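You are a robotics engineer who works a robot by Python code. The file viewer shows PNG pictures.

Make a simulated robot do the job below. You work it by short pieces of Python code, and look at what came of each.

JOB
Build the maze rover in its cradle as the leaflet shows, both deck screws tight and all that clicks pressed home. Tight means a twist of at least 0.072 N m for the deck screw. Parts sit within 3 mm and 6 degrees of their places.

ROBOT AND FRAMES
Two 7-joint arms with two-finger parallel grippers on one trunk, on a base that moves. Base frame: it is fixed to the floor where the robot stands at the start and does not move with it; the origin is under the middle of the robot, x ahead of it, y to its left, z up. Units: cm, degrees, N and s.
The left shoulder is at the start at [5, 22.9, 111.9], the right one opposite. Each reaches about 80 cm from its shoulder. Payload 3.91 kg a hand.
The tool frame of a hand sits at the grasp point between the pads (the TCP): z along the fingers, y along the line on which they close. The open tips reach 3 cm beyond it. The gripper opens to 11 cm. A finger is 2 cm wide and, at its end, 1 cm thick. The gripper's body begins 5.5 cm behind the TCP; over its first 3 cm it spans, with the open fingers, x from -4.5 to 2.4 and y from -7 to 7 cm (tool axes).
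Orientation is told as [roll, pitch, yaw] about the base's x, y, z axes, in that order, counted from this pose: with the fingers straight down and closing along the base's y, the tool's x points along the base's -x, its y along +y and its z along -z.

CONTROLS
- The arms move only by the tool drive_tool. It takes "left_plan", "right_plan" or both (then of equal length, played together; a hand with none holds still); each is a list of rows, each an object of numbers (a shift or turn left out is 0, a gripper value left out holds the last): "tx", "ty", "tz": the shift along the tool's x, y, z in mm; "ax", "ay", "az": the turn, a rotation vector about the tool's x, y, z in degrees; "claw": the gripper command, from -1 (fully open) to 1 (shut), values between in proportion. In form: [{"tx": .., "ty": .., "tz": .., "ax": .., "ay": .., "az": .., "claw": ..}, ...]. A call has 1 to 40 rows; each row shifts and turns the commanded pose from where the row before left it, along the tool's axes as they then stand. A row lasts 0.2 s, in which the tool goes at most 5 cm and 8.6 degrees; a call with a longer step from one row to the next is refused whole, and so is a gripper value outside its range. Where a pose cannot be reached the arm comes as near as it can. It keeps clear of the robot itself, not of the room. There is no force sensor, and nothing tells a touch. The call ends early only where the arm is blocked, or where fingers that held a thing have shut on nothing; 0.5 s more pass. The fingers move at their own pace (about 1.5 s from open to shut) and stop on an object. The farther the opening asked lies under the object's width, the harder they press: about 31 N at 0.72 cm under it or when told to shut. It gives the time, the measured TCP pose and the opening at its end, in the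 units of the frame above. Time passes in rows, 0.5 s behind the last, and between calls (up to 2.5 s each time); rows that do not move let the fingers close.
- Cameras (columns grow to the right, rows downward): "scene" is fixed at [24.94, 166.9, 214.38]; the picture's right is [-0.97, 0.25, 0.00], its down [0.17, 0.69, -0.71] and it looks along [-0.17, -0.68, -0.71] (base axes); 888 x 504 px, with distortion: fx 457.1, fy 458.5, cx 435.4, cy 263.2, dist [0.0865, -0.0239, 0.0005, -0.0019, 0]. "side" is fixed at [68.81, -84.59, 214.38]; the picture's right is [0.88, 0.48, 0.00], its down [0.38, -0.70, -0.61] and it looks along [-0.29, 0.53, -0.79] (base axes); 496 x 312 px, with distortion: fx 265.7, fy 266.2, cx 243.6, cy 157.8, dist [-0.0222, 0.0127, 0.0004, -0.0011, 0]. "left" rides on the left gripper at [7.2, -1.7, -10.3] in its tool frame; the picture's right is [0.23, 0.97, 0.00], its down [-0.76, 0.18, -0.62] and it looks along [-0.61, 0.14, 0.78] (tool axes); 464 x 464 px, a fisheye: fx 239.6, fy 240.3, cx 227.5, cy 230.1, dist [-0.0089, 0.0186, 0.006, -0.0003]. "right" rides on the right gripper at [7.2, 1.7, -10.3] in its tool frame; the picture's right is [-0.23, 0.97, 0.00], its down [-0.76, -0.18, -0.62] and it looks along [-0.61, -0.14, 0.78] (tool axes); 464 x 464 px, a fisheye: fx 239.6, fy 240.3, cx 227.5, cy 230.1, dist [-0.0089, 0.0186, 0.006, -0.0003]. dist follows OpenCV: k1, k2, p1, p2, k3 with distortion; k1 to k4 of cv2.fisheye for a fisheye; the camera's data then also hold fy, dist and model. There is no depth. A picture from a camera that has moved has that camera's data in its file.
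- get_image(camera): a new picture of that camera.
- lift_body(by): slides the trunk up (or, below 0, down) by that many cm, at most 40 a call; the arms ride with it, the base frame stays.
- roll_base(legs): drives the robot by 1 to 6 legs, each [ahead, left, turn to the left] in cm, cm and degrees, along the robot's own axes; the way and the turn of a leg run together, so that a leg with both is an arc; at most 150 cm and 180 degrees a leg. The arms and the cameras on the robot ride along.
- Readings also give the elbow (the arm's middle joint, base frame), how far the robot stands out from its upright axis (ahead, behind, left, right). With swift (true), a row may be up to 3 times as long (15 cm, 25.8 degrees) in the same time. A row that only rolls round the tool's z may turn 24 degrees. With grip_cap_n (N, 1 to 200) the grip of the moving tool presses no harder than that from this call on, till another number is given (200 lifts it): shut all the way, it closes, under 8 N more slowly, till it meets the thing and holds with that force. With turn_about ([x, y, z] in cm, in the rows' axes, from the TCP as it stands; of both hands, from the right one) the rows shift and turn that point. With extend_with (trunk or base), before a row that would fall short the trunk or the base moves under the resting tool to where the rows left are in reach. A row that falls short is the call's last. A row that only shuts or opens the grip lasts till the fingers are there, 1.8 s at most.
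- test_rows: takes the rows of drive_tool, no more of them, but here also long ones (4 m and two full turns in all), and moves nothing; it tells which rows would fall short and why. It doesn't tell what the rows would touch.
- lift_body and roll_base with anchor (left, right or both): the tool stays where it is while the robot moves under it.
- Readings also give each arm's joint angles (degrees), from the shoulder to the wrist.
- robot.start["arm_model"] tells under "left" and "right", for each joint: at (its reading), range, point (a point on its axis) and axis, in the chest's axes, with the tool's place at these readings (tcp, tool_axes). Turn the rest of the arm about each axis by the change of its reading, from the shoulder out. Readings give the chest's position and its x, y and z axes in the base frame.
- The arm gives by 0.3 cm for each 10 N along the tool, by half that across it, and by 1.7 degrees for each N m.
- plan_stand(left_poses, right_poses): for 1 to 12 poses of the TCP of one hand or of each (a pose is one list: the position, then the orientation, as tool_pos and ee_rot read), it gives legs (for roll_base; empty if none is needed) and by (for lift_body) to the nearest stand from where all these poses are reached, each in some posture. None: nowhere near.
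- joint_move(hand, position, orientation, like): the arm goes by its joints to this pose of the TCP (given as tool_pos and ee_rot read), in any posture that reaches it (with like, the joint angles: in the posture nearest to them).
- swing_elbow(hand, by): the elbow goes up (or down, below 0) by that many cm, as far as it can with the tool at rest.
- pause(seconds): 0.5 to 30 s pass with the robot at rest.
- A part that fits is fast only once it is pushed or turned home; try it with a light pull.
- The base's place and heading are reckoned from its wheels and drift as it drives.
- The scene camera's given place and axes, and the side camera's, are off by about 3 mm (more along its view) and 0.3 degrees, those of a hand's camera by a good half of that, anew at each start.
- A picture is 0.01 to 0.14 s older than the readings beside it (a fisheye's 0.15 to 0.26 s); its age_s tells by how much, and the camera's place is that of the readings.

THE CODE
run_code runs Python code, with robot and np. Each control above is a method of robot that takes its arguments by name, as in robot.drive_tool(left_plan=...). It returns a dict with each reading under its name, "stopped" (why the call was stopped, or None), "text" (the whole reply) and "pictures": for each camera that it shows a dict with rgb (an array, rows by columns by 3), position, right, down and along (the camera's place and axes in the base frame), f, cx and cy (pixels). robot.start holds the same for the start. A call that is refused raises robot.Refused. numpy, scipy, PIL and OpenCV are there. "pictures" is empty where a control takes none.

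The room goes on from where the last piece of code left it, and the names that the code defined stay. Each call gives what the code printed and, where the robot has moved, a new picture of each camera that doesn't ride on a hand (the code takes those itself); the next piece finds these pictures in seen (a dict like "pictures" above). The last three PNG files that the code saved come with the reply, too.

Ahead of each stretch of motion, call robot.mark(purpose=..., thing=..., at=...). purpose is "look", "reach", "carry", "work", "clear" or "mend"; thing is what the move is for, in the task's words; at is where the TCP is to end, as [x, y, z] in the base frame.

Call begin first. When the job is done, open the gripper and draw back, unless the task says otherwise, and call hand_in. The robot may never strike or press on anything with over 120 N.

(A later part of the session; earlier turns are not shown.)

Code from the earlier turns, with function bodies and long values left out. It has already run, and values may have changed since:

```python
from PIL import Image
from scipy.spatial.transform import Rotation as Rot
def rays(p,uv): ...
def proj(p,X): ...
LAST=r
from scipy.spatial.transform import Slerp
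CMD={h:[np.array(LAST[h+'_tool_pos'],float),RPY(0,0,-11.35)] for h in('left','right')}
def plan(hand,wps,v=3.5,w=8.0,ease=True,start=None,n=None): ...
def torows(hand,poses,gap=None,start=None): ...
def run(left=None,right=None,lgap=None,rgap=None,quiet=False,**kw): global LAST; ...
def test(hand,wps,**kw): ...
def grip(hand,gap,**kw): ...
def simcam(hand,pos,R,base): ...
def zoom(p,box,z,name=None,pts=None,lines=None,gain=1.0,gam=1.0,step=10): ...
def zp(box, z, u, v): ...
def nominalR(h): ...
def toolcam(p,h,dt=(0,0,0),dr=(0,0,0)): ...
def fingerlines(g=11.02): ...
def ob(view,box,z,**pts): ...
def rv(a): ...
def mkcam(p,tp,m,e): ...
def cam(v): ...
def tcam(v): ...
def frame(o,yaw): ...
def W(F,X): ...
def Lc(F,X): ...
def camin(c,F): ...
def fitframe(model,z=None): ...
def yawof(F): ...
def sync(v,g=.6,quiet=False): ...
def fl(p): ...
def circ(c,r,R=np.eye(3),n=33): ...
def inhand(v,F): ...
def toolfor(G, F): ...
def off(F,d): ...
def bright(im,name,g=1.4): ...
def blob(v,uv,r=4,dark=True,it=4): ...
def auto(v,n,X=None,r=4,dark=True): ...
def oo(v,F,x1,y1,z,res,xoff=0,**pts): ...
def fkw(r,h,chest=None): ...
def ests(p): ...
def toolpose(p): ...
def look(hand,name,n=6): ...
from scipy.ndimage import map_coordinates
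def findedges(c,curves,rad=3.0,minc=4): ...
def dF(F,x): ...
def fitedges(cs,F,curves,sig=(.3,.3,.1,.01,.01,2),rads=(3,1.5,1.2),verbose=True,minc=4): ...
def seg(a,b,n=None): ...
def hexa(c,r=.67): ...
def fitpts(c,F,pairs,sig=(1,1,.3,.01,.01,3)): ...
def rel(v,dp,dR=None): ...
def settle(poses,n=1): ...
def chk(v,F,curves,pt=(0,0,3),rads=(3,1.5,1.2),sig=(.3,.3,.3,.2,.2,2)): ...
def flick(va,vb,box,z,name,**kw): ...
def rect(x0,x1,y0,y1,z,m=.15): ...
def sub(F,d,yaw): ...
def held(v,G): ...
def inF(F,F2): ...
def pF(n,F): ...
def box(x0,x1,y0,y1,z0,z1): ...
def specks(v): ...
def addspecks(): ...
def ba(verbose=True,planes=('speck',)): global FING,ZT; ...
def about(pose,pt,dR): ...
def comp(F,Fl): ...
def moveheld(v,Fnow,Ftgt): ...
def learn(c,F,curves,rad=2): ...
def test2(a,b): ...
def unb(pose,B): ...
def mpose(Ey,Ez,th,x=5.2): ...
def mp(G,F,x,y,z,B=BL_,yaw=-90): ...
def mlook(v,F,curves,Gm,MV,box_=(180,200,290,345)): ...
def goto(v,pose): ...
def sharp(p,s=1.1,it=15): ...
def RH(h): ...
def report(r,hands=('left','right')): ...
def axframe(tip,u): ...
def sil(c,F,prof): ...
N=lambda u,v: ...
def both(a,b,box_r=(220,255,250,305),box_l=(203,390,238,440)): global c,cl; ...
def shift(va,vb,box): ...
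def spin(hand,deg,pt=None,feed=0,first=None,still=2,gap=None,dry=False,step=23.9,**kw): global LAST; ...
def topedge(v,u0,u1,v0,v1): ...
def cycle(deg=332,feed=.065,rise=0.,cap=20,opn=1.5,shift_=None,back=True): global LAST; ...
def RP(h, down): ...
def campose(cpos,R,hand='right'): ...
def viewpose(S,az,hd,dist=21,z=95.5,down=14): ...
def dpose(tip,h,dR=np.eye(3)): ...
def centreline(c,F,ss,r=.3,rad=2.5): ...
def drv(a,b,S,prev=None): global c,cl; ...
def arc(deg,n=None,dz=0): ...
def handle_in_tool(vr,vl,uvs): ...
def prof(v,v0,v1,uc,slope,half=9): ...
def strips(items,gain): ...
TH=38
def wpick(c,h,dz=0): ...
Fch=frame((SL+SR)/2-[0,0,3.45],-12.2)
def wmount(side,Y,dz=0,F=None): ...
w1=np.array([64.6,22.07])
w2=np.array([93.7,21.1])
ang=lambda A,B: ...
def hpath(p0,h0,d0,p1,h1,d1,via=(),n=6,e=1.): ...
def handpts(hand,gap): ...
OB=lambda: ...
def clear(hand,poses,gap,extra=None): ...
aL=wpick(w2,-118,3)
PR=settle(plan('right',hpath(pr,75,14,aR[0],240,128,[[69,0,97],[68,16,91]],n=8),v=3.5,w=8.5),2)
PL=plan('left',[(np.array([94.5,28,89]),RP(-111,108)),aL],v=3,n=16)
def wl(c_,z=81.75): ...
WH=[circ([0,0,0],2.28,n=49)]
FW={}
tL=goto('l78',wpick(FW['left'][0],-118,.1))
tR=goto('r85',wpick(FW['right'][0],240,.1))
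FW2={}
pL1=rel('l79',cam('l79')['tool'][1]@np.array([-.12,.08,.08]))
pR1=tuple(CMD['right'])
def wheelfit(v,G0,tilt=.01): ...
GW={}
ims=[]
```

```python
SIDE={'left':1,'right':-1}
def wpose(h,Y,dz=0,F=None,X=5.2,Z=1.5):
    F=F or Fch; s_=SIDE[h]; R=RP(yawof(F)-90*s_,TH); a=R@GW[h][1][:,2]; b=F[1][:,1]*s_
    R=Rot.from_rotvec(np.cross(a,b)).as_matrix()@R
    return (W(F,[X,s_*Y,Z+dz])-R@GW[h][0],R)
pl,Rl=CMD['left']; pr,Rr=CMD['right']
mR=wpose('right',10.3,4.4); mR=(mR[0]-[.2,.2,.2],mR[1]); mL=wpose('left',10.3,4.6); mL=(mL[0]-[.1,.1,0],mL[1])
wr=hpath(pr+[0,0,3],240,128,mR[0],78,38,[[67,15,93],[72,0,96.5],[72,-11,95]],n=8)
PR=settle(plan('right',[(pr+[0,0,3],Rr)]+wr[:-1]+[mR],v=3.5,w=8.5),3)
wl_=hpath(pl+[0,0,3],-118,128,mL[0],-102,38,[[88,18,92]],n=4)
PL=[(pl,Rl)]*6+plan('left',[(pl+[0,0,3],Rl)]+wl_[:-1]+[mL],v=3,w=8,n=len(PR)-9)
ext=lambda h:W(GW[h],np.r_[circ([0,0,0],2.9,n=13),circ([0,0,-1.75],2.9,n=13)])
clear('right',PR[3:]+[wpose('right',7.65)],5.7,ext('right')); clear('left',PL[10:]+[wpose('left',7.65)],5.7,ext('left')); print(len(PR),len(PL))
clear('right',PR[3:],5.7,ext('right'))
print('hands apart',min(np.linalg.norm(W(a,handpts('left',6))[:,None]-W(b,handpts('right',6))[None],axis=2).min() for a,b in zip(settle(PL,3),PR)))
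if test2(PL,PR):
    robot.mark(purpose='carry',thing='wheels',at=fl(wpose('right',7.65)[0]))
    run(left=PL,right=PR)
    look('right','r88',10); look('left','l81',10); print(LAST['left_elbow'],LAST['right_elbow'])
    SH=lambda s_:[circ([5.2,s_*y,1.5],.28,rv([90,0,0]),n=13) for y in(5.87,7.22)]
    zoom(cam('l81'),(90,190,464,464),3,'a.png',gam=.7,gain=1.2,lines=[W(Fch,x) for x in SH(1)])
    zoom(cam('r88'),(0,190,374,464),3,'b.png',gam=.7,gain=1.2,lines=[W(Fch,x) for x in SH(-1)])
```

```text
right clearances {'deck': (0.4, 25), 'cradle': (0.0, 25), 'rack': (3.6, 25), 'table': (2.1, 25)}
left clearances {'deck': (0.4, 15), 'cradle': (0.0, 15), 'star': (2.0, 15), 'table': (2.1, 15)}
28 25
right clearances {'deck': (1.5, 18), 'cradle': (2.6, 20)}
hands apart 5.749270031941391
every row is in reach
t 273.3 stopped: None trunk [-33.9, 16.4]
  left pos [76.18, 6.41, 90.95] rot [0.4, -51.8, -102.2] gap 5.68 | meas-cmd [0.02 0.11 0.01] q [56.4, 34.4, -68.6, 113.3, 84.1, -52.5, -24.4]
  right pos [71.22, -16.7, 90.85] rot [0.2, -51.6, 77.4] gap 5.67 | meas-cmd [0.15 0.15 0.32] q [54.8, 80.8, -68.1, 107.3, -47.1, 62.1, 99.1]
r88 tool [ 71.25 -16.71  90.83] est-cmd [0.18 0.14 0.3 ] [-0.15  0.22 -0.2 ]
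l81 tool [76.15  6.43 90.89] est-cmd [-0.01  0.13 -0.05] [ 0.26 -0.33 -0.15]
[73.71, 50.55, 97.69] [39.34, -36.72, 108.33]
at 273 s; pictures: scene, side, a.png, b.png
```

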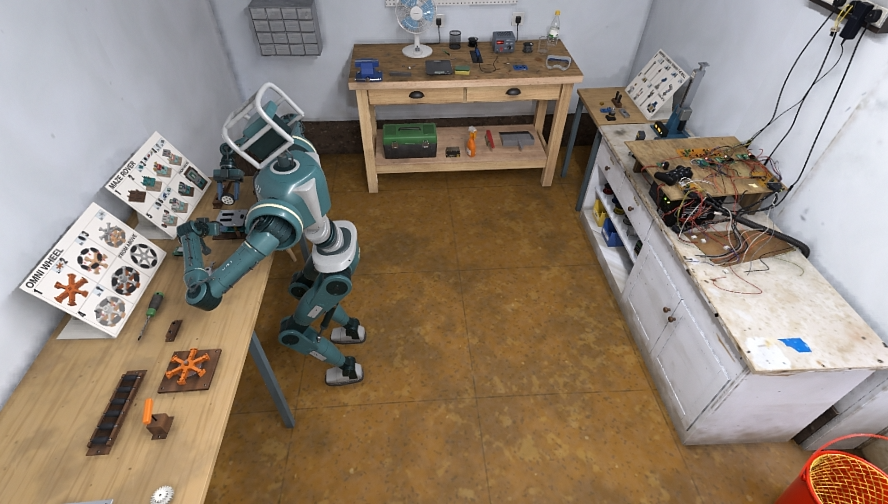

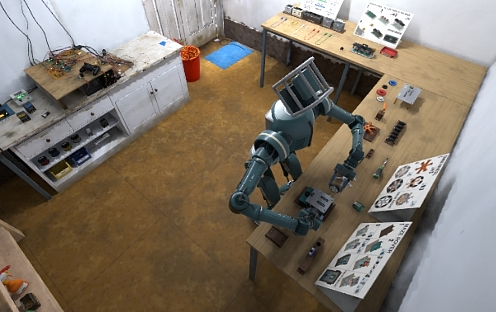

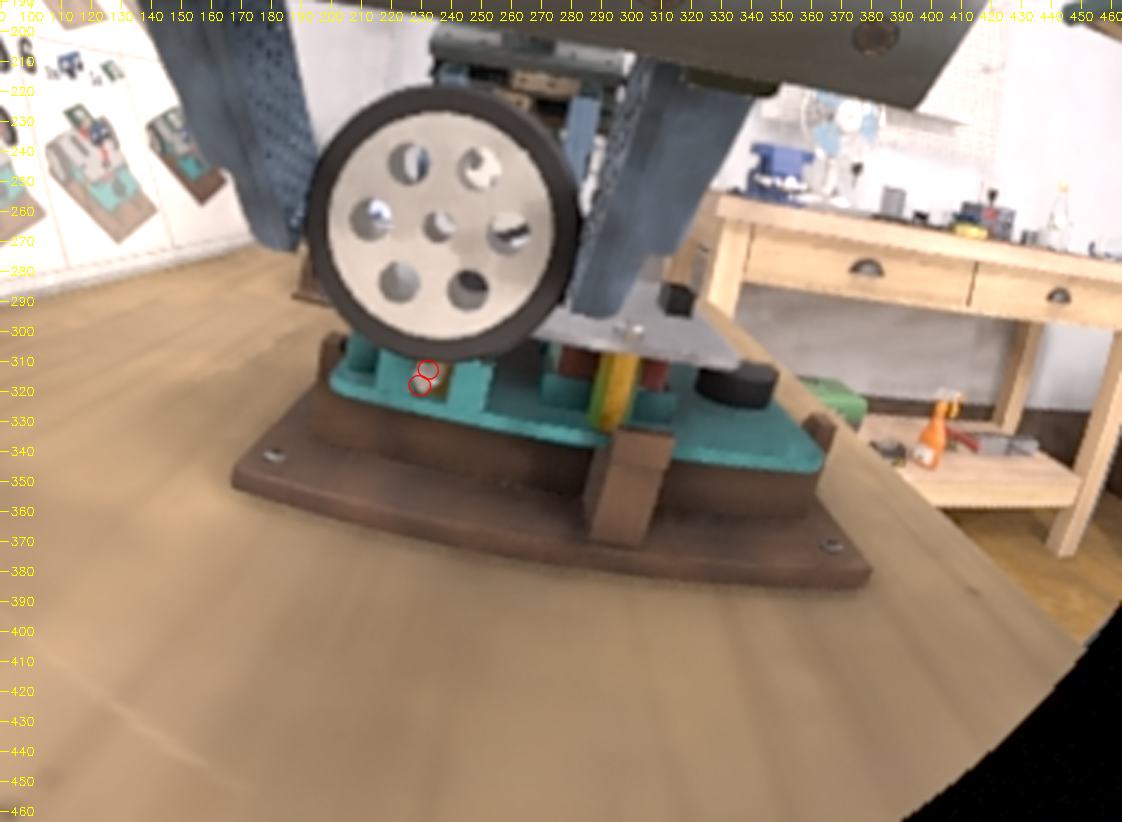

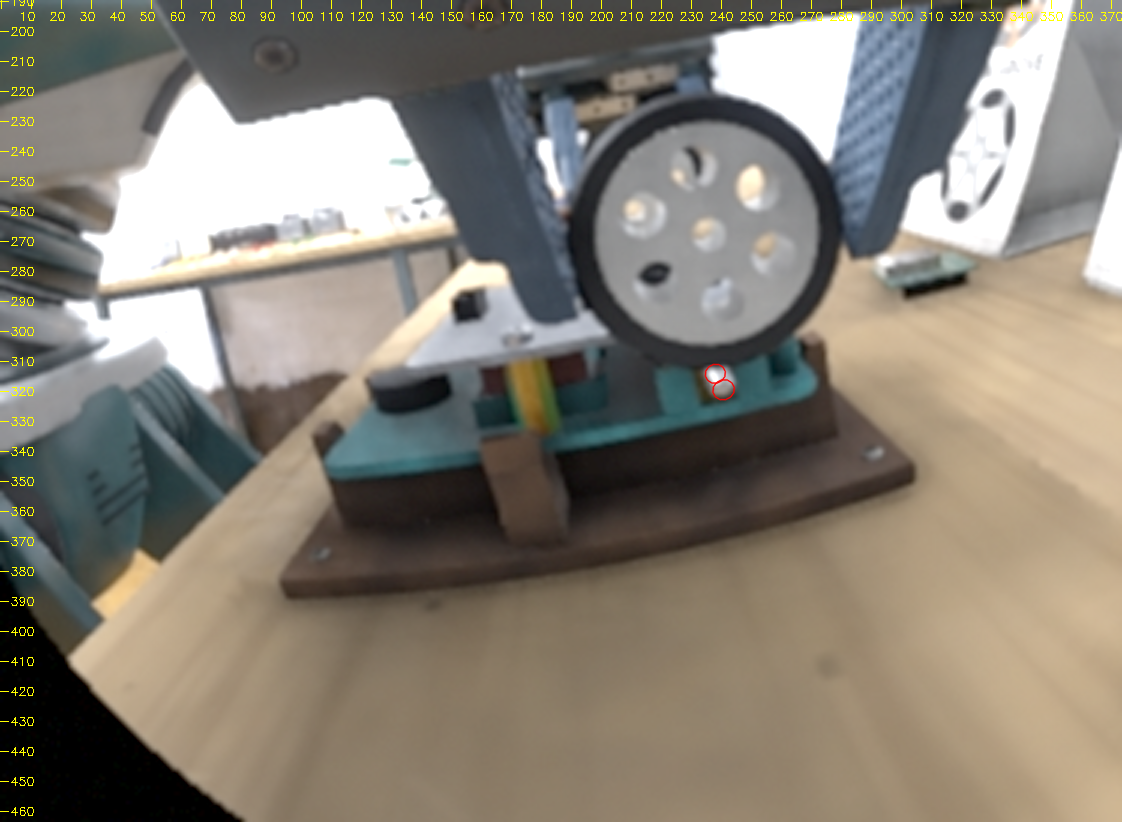

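```python
def sidemodel(s_):
    M=[seg([-6,s_*5.4,0],[-2.2,s_*5.4,0]),seg([0.6,s_*5.4,0],[7.2,s_*5.4,0]),
       seg([-2.6,s_*5.4,2.8],[0.8,s_*5.4,2.8]),
       seg([-1.6,s_*6.2,-2.4],[-1.6,s_*6.2,.6]),seg([-.05,s_*6.2,-2.4],[-.05,s_*6.2,.6]),
       seg([-7.8,s_*6.5,-3.5],[-2,s_*6.5,-3.5]),seg([-1,s_*6.5,-3.5],[4,s_*6.5,-3.5]),seg([4.5,s_*6.5,-3.5],[9,s_*6.5,-3.5]),
       seg([9.55,s_*6.5,-3.45],[9.55,s_*6.5,-2.85],5),seg([-8.3,s_*6.5,-3.45],[-8.3,s_*6.5,-2.85],5),seg([9.55,s_*6,-2.75],[9.55,s_*2,-2.75]),seg([-8.3,s_*6,-2.75],[-8.3,s_*4,-2.75])]
    return M
SM={h:sidemodel(SIDE[h]) for h in SIDE}
ims=[];ims2=[]
for h,v,bx in(('left','l81',(155,280,395,400)),('right','r88',(80,280,320,400))):
    G_,M=wheelfit(v,GW[h]); print(h,(G_[0]-GW[h][0]).round(3))
    ims.append(zoom(cam(v),bx,5,gam=.6,gain=1.3,lines=[W(Fch,x) for x in SM[h]]))
    u=463-proj(cam(v),W(Fch,[5.2,SIDE[h]*7.22,1.5])); print(u)
    ims2.append(zoom(cam(v),(u[0]-16,u[1]-14,u[0]+16,u[1]+12),18,gam=.8,gain=1.2,step=5))
Image.fromarray(np.vstack(ims)).save('a.png'); Image.fromarray(np.hstack(ims2)).save('b.png')
```

```text
fit [ 0.01  0.    0.    0.   -0.    0.05] n 111 med 0.31 inl 0.85
left [ 0.004  0.005 -0.   ]
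[229.44099655 318.08124579]
fit [-0.02 -0.04  0.    0.    0.   -0.  ] n 57 med 0.54 inl 0.63
right [-0.046  0.005 -0.029]
[240.71532256 319.45360848]
at 273 s; pictures: a.png, b.png
```

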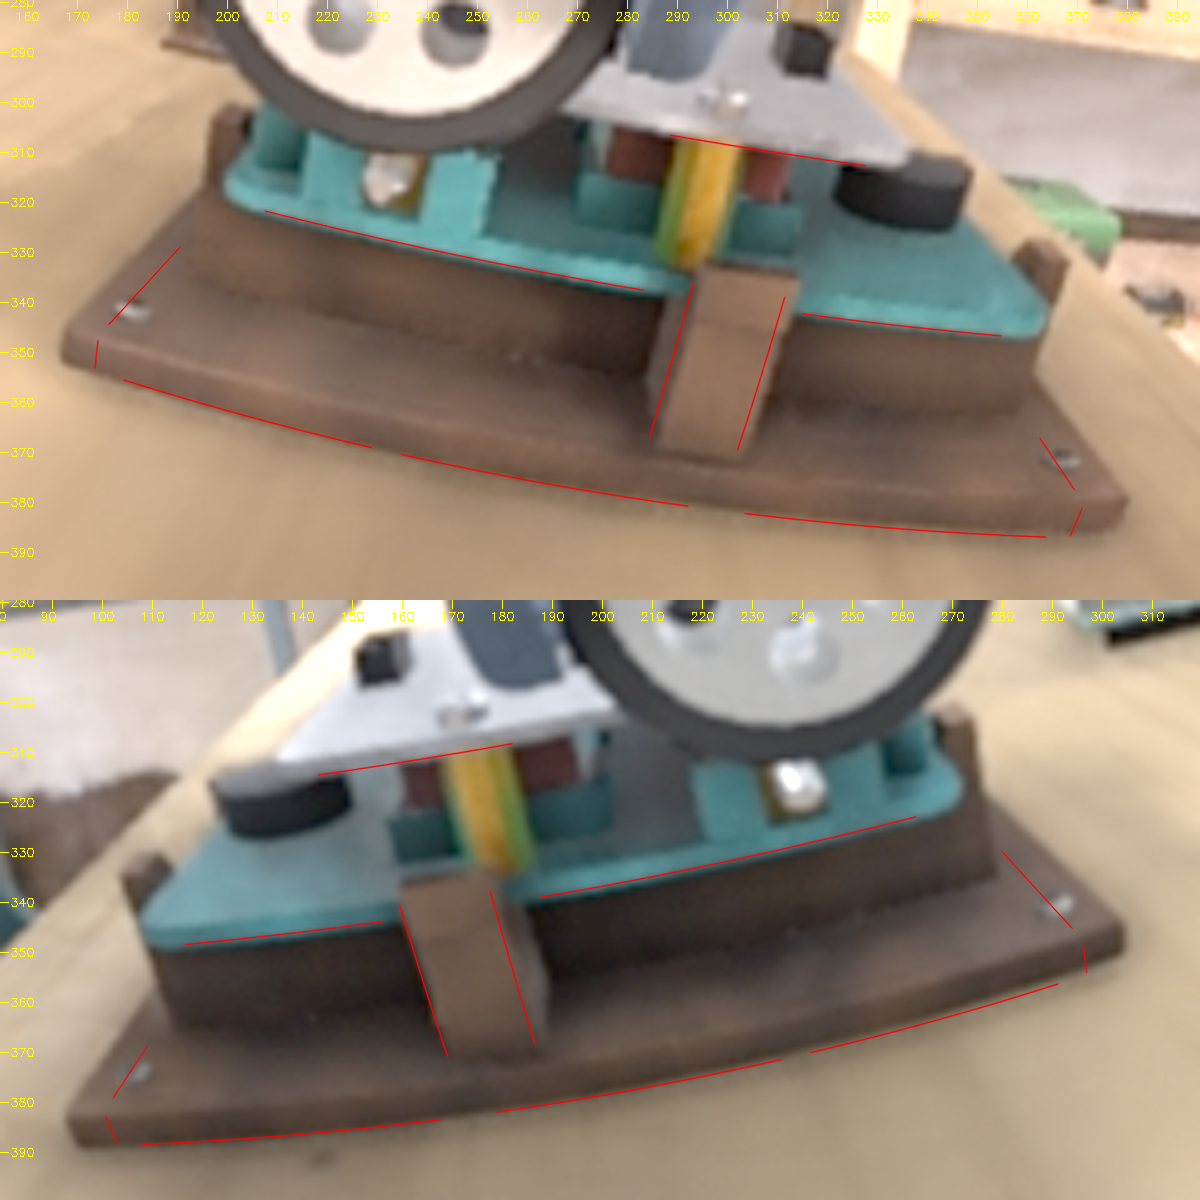

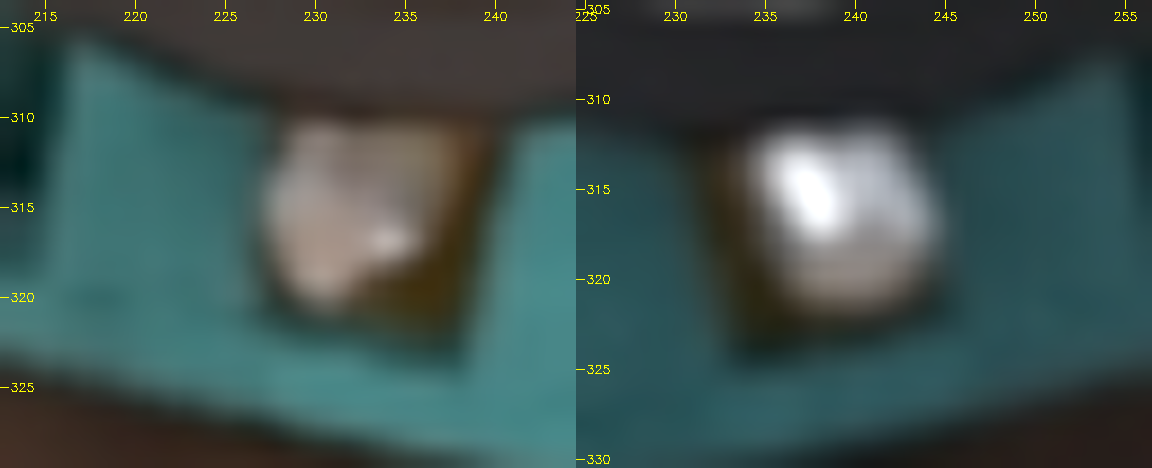

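```python
def sidemodel(s_):
    return [seg([-6,s_*5.4,0],[-2.2,s_*5.4,0]),seg([0.4,s_*5.4,0],[1.6,s_*5.4,0]),seg([-2.8,s_*5.4,2.8],[-1.3,s_*5.4,2.8]),
       seg([-1.75,s_*6.2,-2.4],[-1.75,s_*6.2,.6]),
       seg([-7.8,s_*6.5,-3.45],[-2,s_*6.5,-3.45]),seg([-1,s_*6.5,-3.45],[4,s_*6.5,-3.45]),seg([4.5,s_*6.5,-3.45],[9.5,s_*6.5,-3.45]),
       seg([10.15,s_*6.5,-3.4],[10.15,s_*6.5,-2.95],6),seg([-9.2,s_*6.5,-3.4],[-9.2,s_*6.5,-2.95],6),seg([10.15,s_*6,-2.75],[10.15,s_*3,-2.75]),seg([-9.2,s_*6,-2.75],[-9.2,s_*3,-2.75])]
SHF={}; SML={}
for h,v,uv in(('left','l81',(231.3,316.0)),('right','r88',(239.8,317.4))):
    c=cam(v); SML[h]=learn(c,Fch,learn(c,Fch,sidemodel(SIDE[h]),3.5),1.5)
    cc=camin(c,Fch); d=rays(cc,N(*uv))[0]; SHF[h]=cc['position']+d*(SIDE[h]*7.0-cc['position'][1])/d[1]; print(h,SHF[h].round(2),[ (a[0]-b[0]).round(2).tolist() for a,b in zip(SML[h],sidemodel(SIDE[h]))])
for h,a,b in(('left','l80','l81'),('right','r87','r88')):
    A=[fitedges(tcam(v),GW[h],WH,sig=(.3,.3,.003,.01,.01,.01),verbose=False)[0] for v in(a,b)]; print('slip',(A[1]-A[0]).round(3))
tL=goto('l81',wpose('left',9.55,X=SHF['left'][0],Z=SHF['left'][2])); tR=goto('r88',wpose('right',9.55,X=SHF['right'][0],Z=SHF['right'][2]))
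tL=(tL[0],Slerp([0,1],Rot.from_matrix([CMD['left'][1],tL[1]]))(.5).as_matrix()); tR=(tR[0]+[0,0,.08],Slerp([0,1],Rot.from_matrix([CMD['right'][1],tR[1]]))(.5).as_matrix())
PL=settle(plan('left',[tL],v=1.6),2); PR=settle(plan('right',[tR],v=1.6),2)
FS={}
def wchk(vl,vr):
    look('left',vl,10); look('right',vr,10); ims=[]; out={}
    for h,v,bx in(('left',vl,(150,215,400,350)),('right',vr,(75,215,325,350))):
        c=cam(v); FS[h]=fitedges(c,Fch,SML[h],sig=(.3,.15,.3,.15,.15,.15),rads=(4,2,1.2))
        G_=fitedges(tcam(v),GW[h],WH,sig=(.3,.3,.3,.01,.01,.01),verbose=False); G0=fitedges(tcam({'left':'l81','right':'r88'}[h]),GW[h],WH,sig=(.3,.3,.3,.01,.01,.01),verbose=False)
        Fw=inF(FS[h],held(v,GW[h])); b=W(Fw,[0,0,-1.72]); out[h]=b-SHF[h]
        print(' ',h,'bore mouth',b.round(2),'minus shaft',out[h].round(2),'axis',Fw[1][:,2].round(3),'slip',Lc(G0,G_[0]).round(2))
        ims.append(zoom(c,bx,4.5,gam=.6,gain=1.3,lines=[W(FS[h],x) for x in SML[h]]))
    Image.fromarray(np.vstack(ims)).save('a.png'); return out
if test2(PL,PR):
    robot.mark(purpose='carry',thing='wheels',at=fl(wpose('right',7.65)[0]))
    run(left=PL,right=PR); E=wchk('l82','r89')
```

```text
left [5.11 7.   1.62] [[0.0, -0.0, 0.0], [-0.0, 0.0, -0.01], [0.0, -0.01, 0.04], [-0.0, 0.0, -0.0], [-0.0, 0.0, -0.01], [-0.0, 0.04, -0.06], [0.0, 0.06, -0.09], [0.08, 0.03, -0.0], [-0.02, 0.02, -0.0], [0.06, -0.0, 0.04], [-0.09, 0.0, 0.09]]
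right [ 5.18 -7.    1.6 ] [[-0.0, -0.02, -0.04], [-0.0, -0.02, -0.04], [0.01, 0.08, 0.28], [0.17, 0.05, 0.01], [-0.01, -0.05, -0.07], [-0.0, -0.02, -0.03], [-0.0, 0.01, 0.01], [0.17, -0.07, -0.01], [-0.02, -0.01, -0.0], [0.2, 0.0, 0.13], [-0.0, -0.0, 0.0]]
slip [-0.002 -0.002 -0.001]
slip [-0.001  0.003 -0.001]
every row is in reach
t 274.8 stopped: None trunk [-33.9, 16.4]
  left pos [76.09, 5.59, 86.44] rot [0.4, -51.7, -102.2] gap 5.68 | meas-cmd [ 0.06  0.03 -0.07] q [52.2, 32.7, -71.0, 109.3, 81.3, -49.1, -28.4]
  right pos [71.27, -15.82, 86.47] rot [0.1, -51.5, 77.4] gap 5.67 | meas-cmd [0.04 0.23 0.25] q [50.6, 77.8, -70.4, 105.4, -48.7, 57.5, 95.1]
l82 tool [76.11  5.6  86.49] est-cmd [ 0.08  0.04 -0.02] [ 0.44 -0.5  -0.22]
r89 tool [ 71.37 -15.86  86.47] est-cmd [0.14 0.2  0.26] [-0.25  0.24 -0.27]
fit [ 0.   -0.04  0.05  0.   -0.04 -0.01] n 132 med 0.13 inl 1.0
  left bore mouth [5.22 7.82 1.57] minus shaft [ 0.1   0.82 -0.05] axis [0.002 1.    0.006] slip [ 0. -0. -0.]
fit [ 0.04 -0.   -0.02  0.01  0.1  -0.01] n 132 med 0.15 inl 0.98
  right bore mouth [ 5.09 -7.79  1.67] minus shaft [-0.09 -0.79  0.06] axis [-0.003 -1.     0.004] slip [-0.  0. -0.]
at 275 s; pictures: scene, side, a.png
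```

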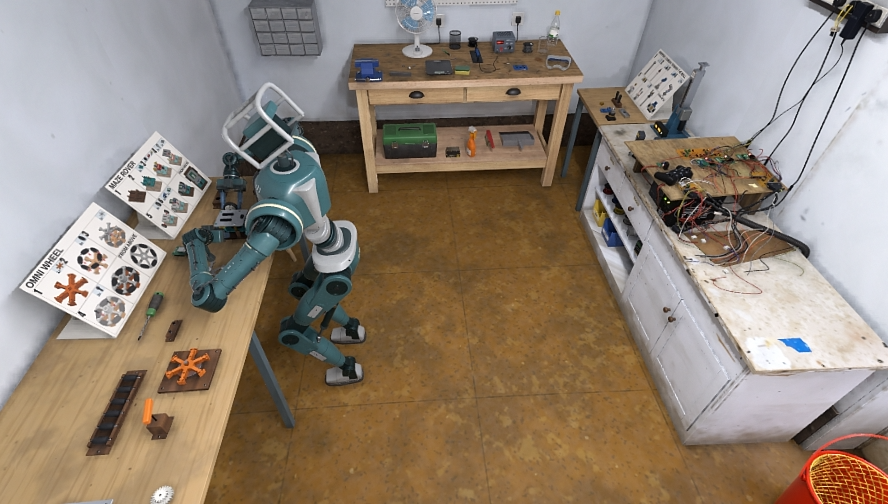

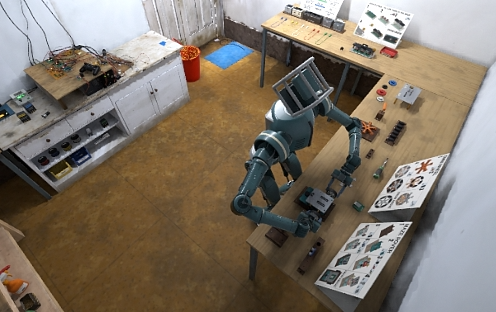

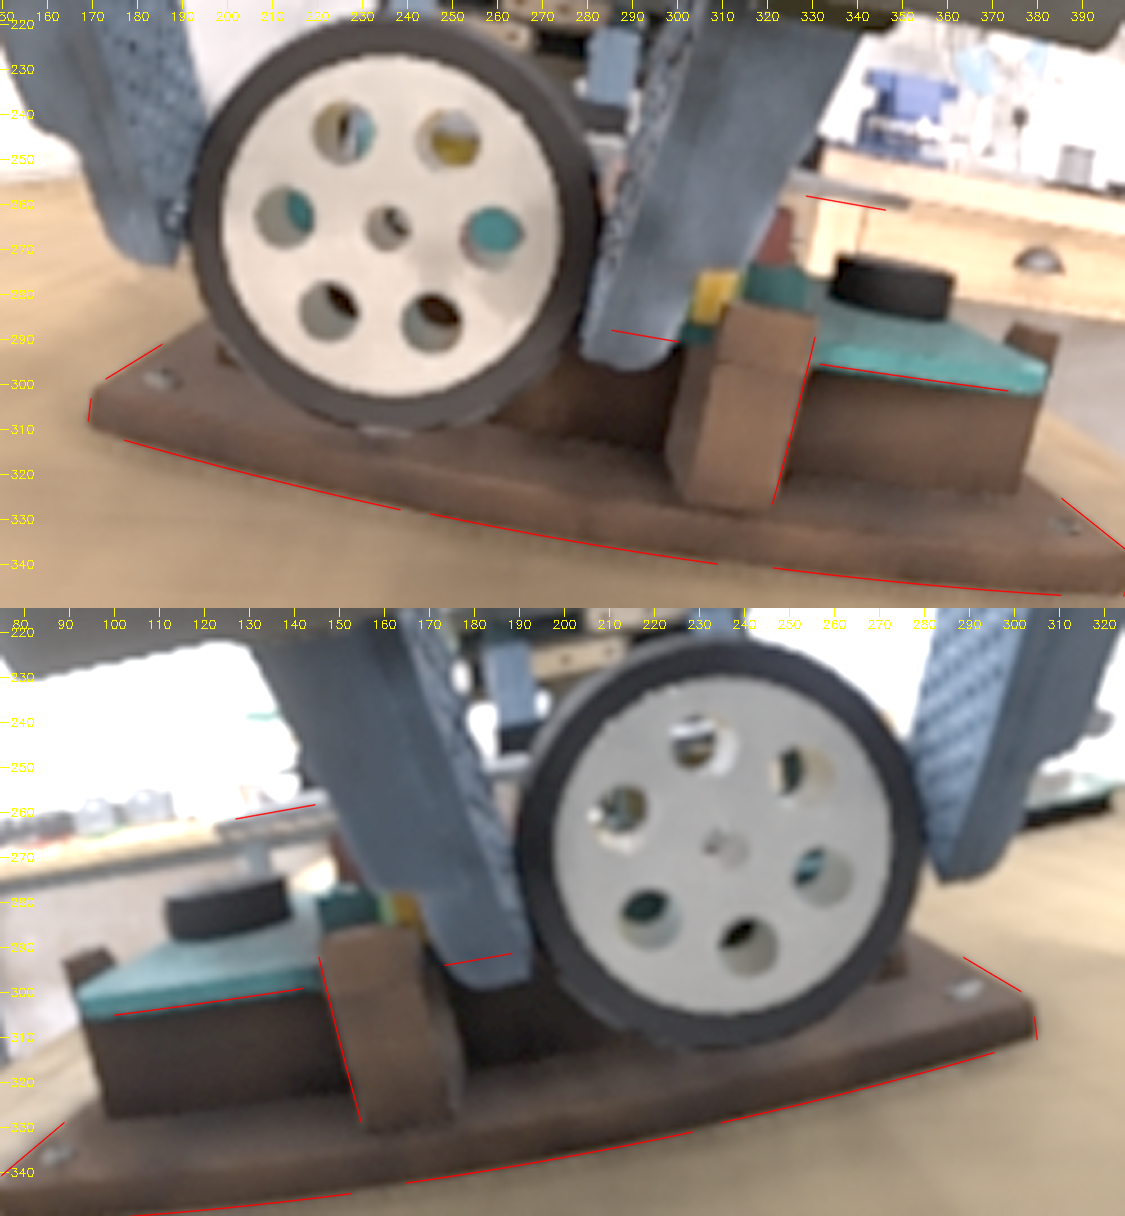

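```python
def wmove(vl,vr,adv,E=None,g=.8,n=2):
    P={}
    for h,v in(('left',vl),('right',vr)):
        a=adv[h] if isinstance(adv,dict) else adv
        e=E[h] if E else np.zeros(3); P[h]=settle(plan(h,[rel(v,Fch[1]@np.array([-g*e[0],-SIDE[h]*a,-g*e[2]]))],n=n,ease=False),2)
    return run(**P)
for h in SML: SML[h]=[m for i,m in enumerate(SML[h]) if i!=1]
wmove('l82','r89',.47,E); E=wchk('l83','r90')
```

```text
t 275.7 stopped: None trunk [-33.9, 16.4]
  left pos [75.79, 5.13, 86.39] rot [-0.1, -52.1, -101.9] gap 5.68 | meas-cmd [-0.06  0.01 -0.16] q [52.1, 32.0, -71.1, 109.0, 81.1, -49.0, -28.0]
  right pos [71.46, -15.35, 86.39] rot [0.1, -51.6, 77.1] gap 5.67 | meas-cmd [0.06 0.26 0.23] q [50.8, 77.2, -70.4, 105.6, -49.2, 57.1, 95.9]
l83 tool [75.82  5.22 86.45] est-cmd [-0.03  0.1  -0.1 ] [ 0.2  -0.09 -0.25]
r90 tool [ 71.56 -15.4   86.44] est-cmd [0.16 0.21 0.27] [-0.22  0.25 -0.39]
fit [-0.12 -0.04  0.02 -0.   -0.07 -0.02] n 131 med 0.13 inl 1.0
  left bore mouth [5.13 7.37 1.58] minus shaft [ 0.02  0.37 -0.04] axis [0.003 1.    0.001] slip [ 0. -0. -0.]
fit [ 0.03  0.01  0.03  0.01  0.08 -0.02] n 130 med 0.16 inl 0.99
  right bore mouth [ 5.21 -7.3   1.58] minus shaft [ 0.02 -0.3  -0.03] axis [-0.005 -1.     0.003] slip [ 0.  0. -0.]
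at 276 s; pictures: scene, side, a.png
```

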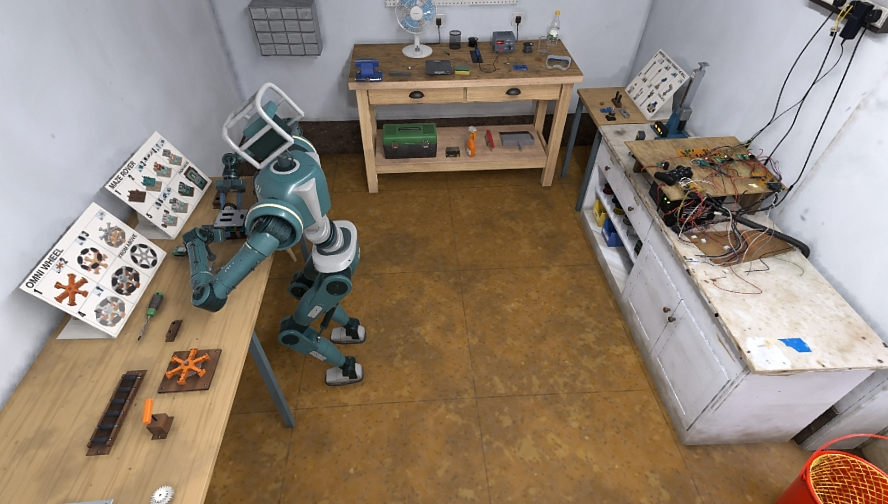

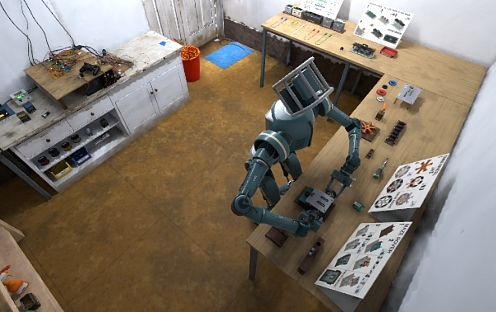

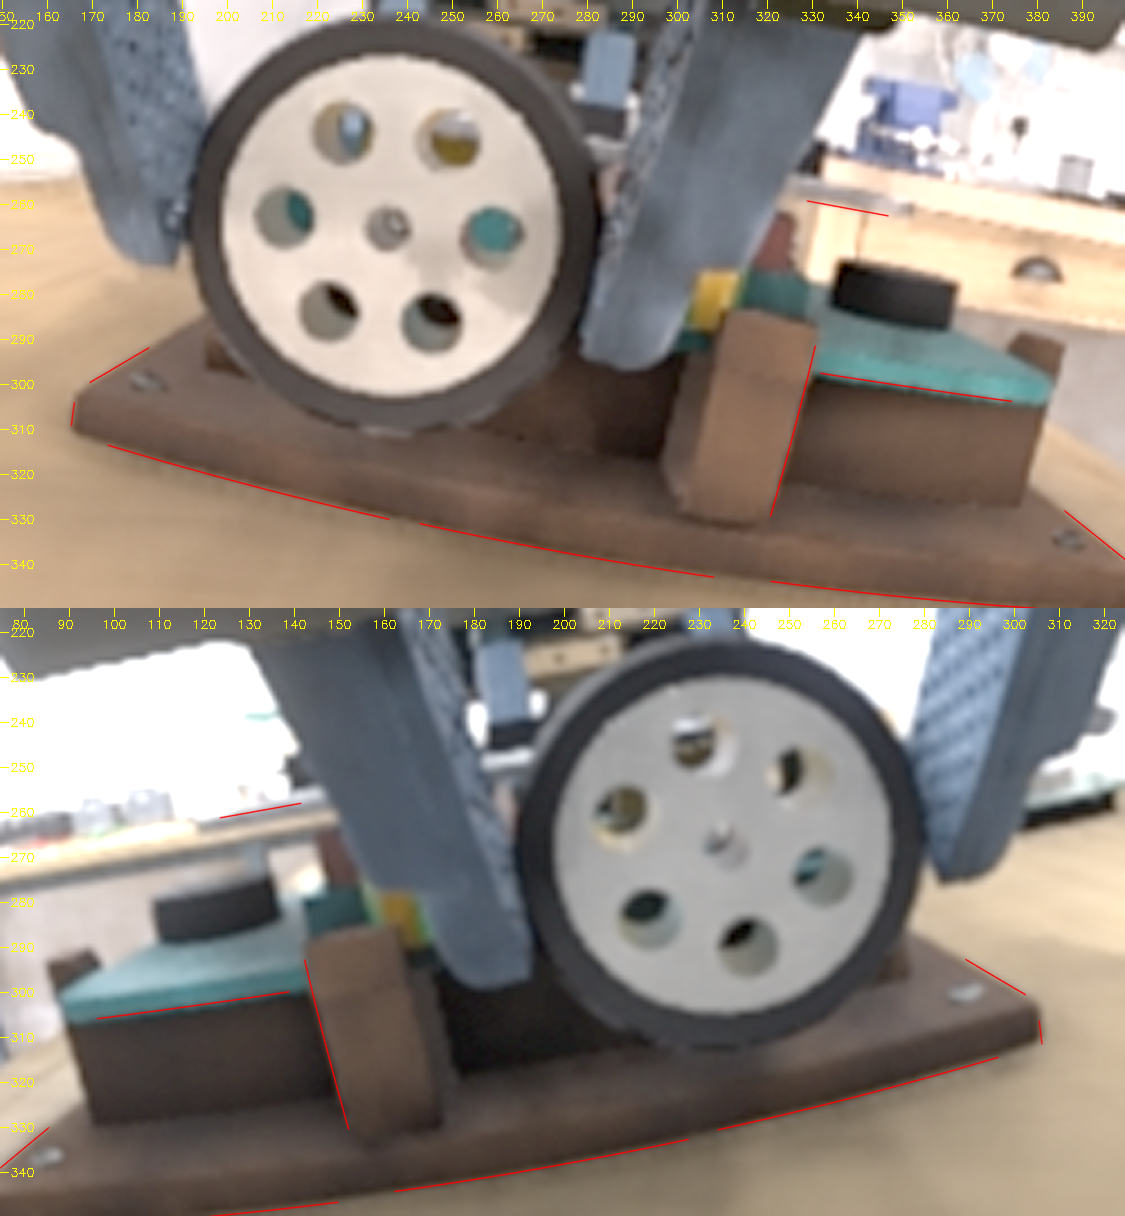

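```python
robot.mark(purpose='work',thing='wheels',at=fl(wpose('right',7.65)[0]))
wmove('l83','r90',{'left':.58,'right':.52},E,g=.7); E=wchk('l84','r91')
```

```text
t 276.6 stopped: None trunk [-33.9, 16.4]
  left pos [75.86, 4.65, 86.56] rot [-0.1, -51.9, -101.8] gap 5.68 | meas-cmd [ 0.15  0.09 -0.02] q [52.3, 31.0, -71.3, 108.6, 80.3, -49.0, -27.1]
  right pos [71.59, -14.92, 86.38] rot [0.3, -52.0, 77.4] gap 5.67 | meas-cmd [0.1  0.18 0.2 ] q [50.6, 76.9, -70.4, 106.0, -49.2, 56.5, 96.1]
l84 tool [75.82  4.67 86.5 ] est-cmd [ 0.11  0.12 -0.07] [ 0.3  -0.13 -0.19]
r91 tool [ 71.63 -14.96  86.38] est-cmd [0.13 0.14 0.2 ] [ 0.17  0.16 -0.23]
fit [ 0.08 -0.02  0.02  0.   -0.03  0.02] n 131 med 0.15 inl 0.98
  left bore mouth [5.05 6.82 1.63] minus shaft [-0.06 -0.18  0.01] axis [0.002 1.    0.003] slip [ 0. -0. -0.]
fit [ 0.03  0.01  0.03  0.02  0.07 -0.  ] n 130 med 0.15 inl 0.97
  right bore mouth [ 5.16 -6.86  1.54] minus shaft [-0.02  0.14 -0.06] axis [-0.002 -1.    -0.004] slip [ 0.  0. -0.]
at 277 s; pictures: scene, side, a.png
```

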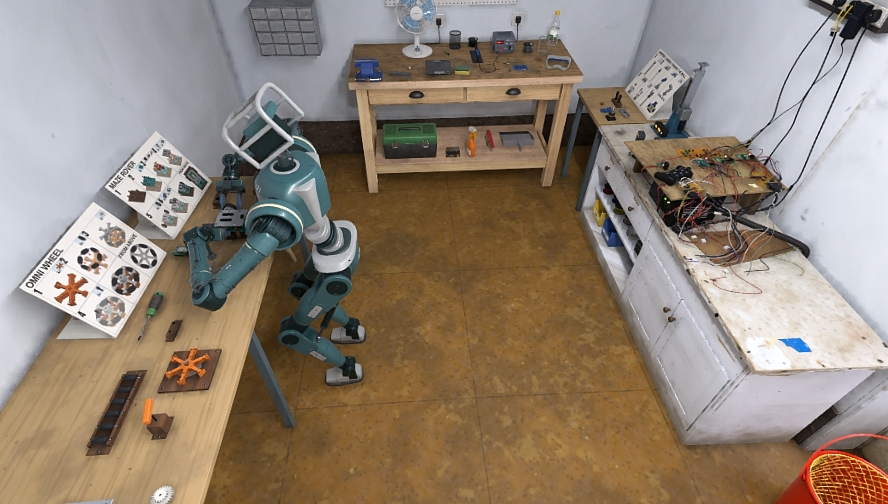

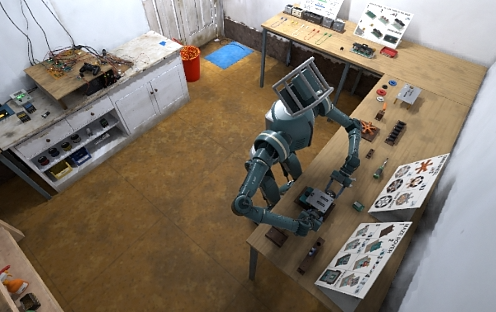

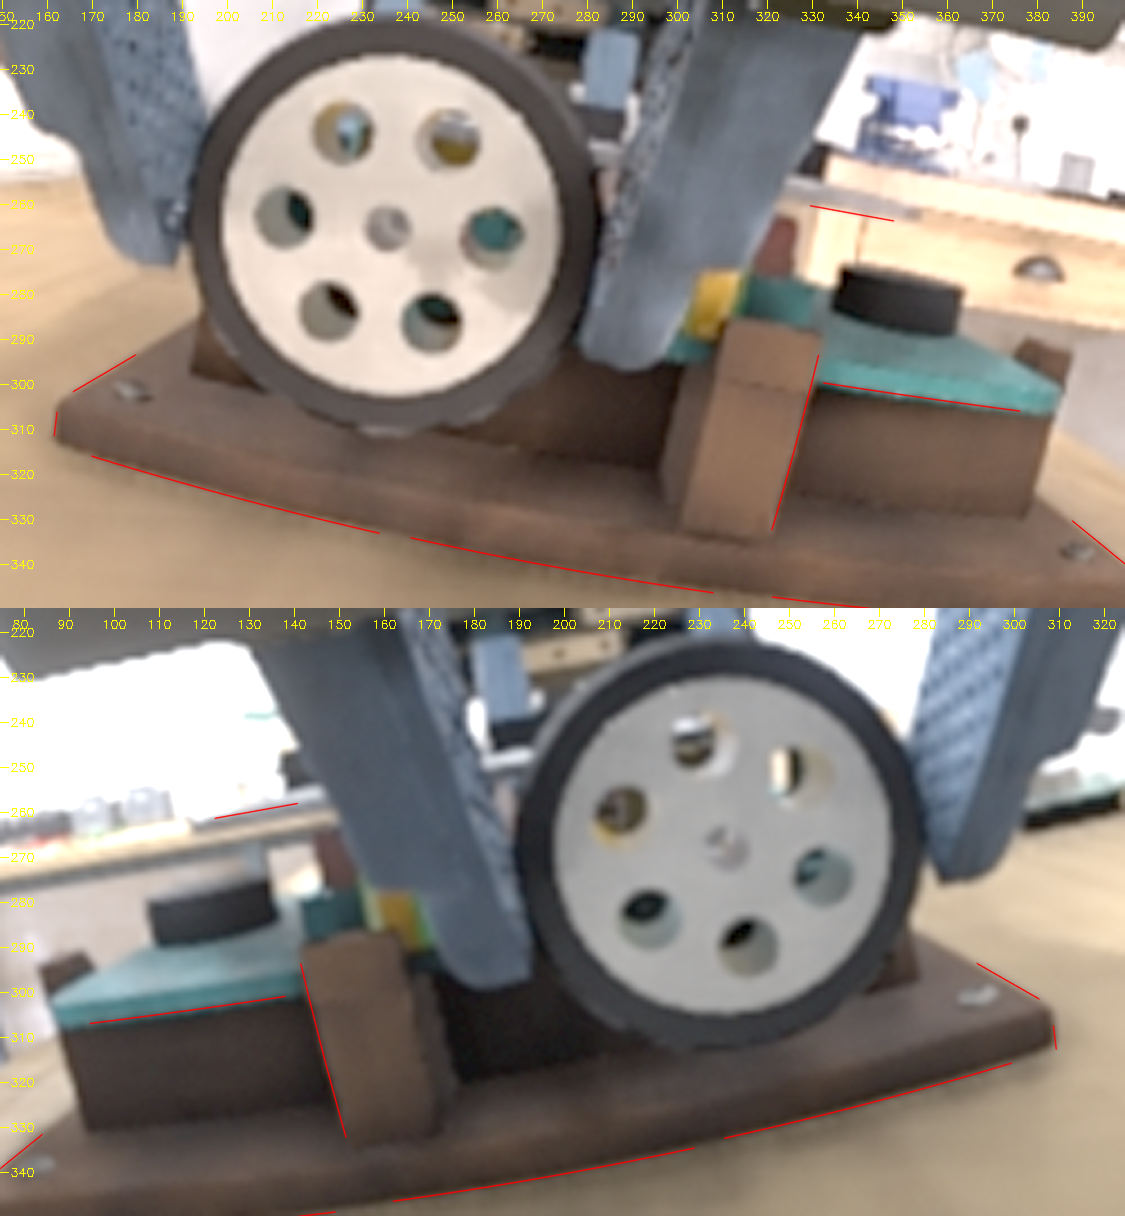

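```python
wmove('l84','r91',.65,E,g=.5); E=wchk('l85','r92')
```

```text
t 277.5 stopped: None trunk [-33.9, 16.4]
  left pos [75.59, 4.05, 86.55] rot [-0.1, -52.0, -101.9] gap 5.68 | meas-cmd [-0.02  0.14 -0.02] q [52.5, 29.9, -71.6, 108.1, 79.5, -49.1, -26.4]
  right pos [71.64, -14.14, 86.49] rot [0.2, -52.0, 77.4] gap 5.67 | meas-cmd [-0.    0.32  0.28] q [50.7, 76.3, -70.5, 106.6, -50.0, 55.8, 97.3]
l85 tool [75.59  4.04 86.53] est-cmd [-0.02  0.12 -0.04] [ 0.32 -0.16 -0.28]
r92 tool [ 71.77 -14.29  86.44] est-cmd [0.12 0.17 0.23] [ 0.18  0.15 -0.27]
fit [-0.02  0.01  0.04  0.   -0.04 -0.01] n 131 med 0.18 inl 0.95
  left bore mouth [5.05 6.12 1.63] minus shaft [-0.06 -0.88  0.01] axis [0.003 1.    0.003] slip [ 0. -0. -0.]
fit [-0.05 -0.03  0.05  0.01  0.12 -0.01] n 131 med 0.17 inl 0.99
  right bore mouth [ 5.24 -6.14  1.59] minus shaft [ 0.05  0.86 -0.01] axis [-0.003 -1.    -0.004] slip [ 0.  0. -0.]
at 278 s; pictures: scene, side, a.png
```

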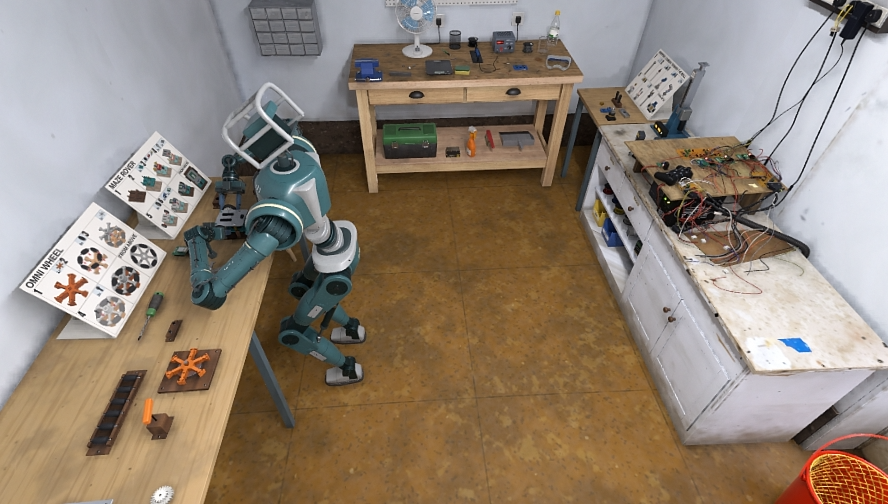

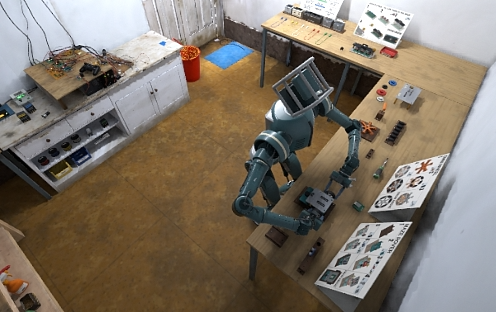

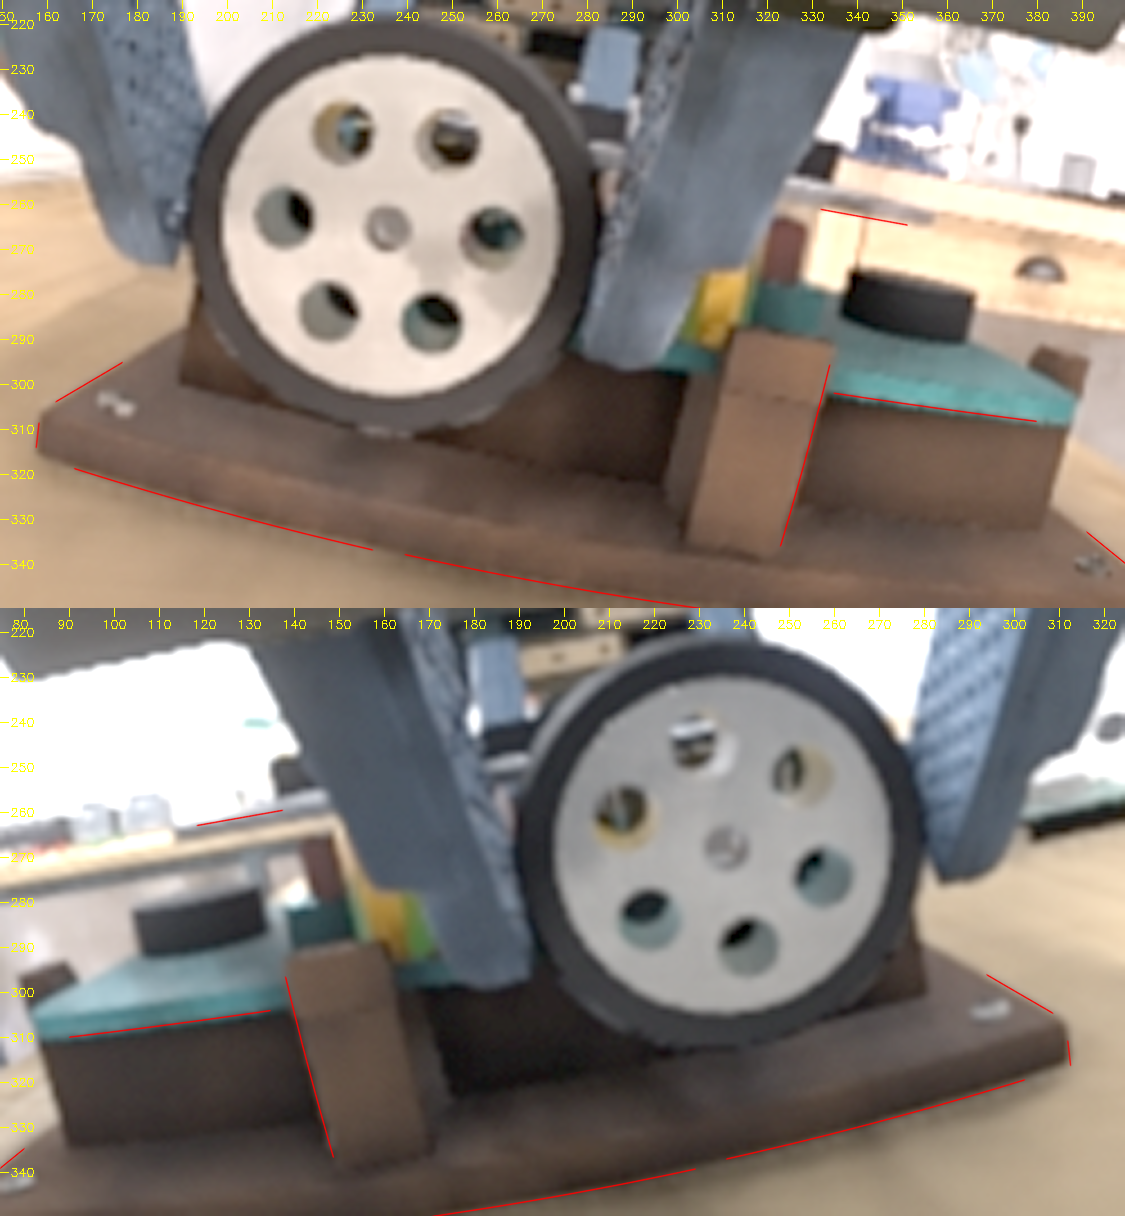

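```python
wmove('l85','r92',.75,E,g=.3,n=3); E=wchk('l86','r93')
```

```text
t 278.6 stopped: None trunk [-33.9, 16.4]
  left pos [75.66, 3.81, 86.49] rot [-0.3, -51.7, -101.9] gap 5.68 | meas-cmd [ 0.19  0.63 -0.08] q [52.7, 29.2, -71.7, 107.6, 79.2, -49.4, -26.0]
  right pos [71.8, -14.02, 86.5] rot [0.2, -51.3, 77.5] gap 5.67 | meas-cmd [ 0.02 -0.29  0.28] q [51.2, 76.1, -70.5, 107.1, -51.2, 55.8, 98.7]
l86 tool [75.62  3.72 86.48] est-cmd [ 0.15  0.54 -0.09] [ 0.56 -0.13 -0.3 ]
r93 tool [ 71.84 -14.06  86.46] est-cmd [ 0.06 -0.33  0.24] [-0.47  0.28 -0.17]
fit [-0.02  0.02  0.02  0.    0.   -0.01] n 129 med 0.14 inl 0.99
  left bore mouth [5.14 5.81 1.6 ] minus shaft [ 0.03 -1.19 -0.02] axis [0.004 1.    0.007] slip [-0. -0.  0.]
fit [ 0.01 -0.   -0.01  0.01  0.1   0.02] n 131 med 0.16 inl 0.99
  right bore mouth [ 5.2  -5.94  1.62] minus shaft [0.02 1.06 0.02] axis [-0.001 -1.     0.008] slip [ 0.  0. -0.]
at 279 s; pictures: scene, side, a.png
```

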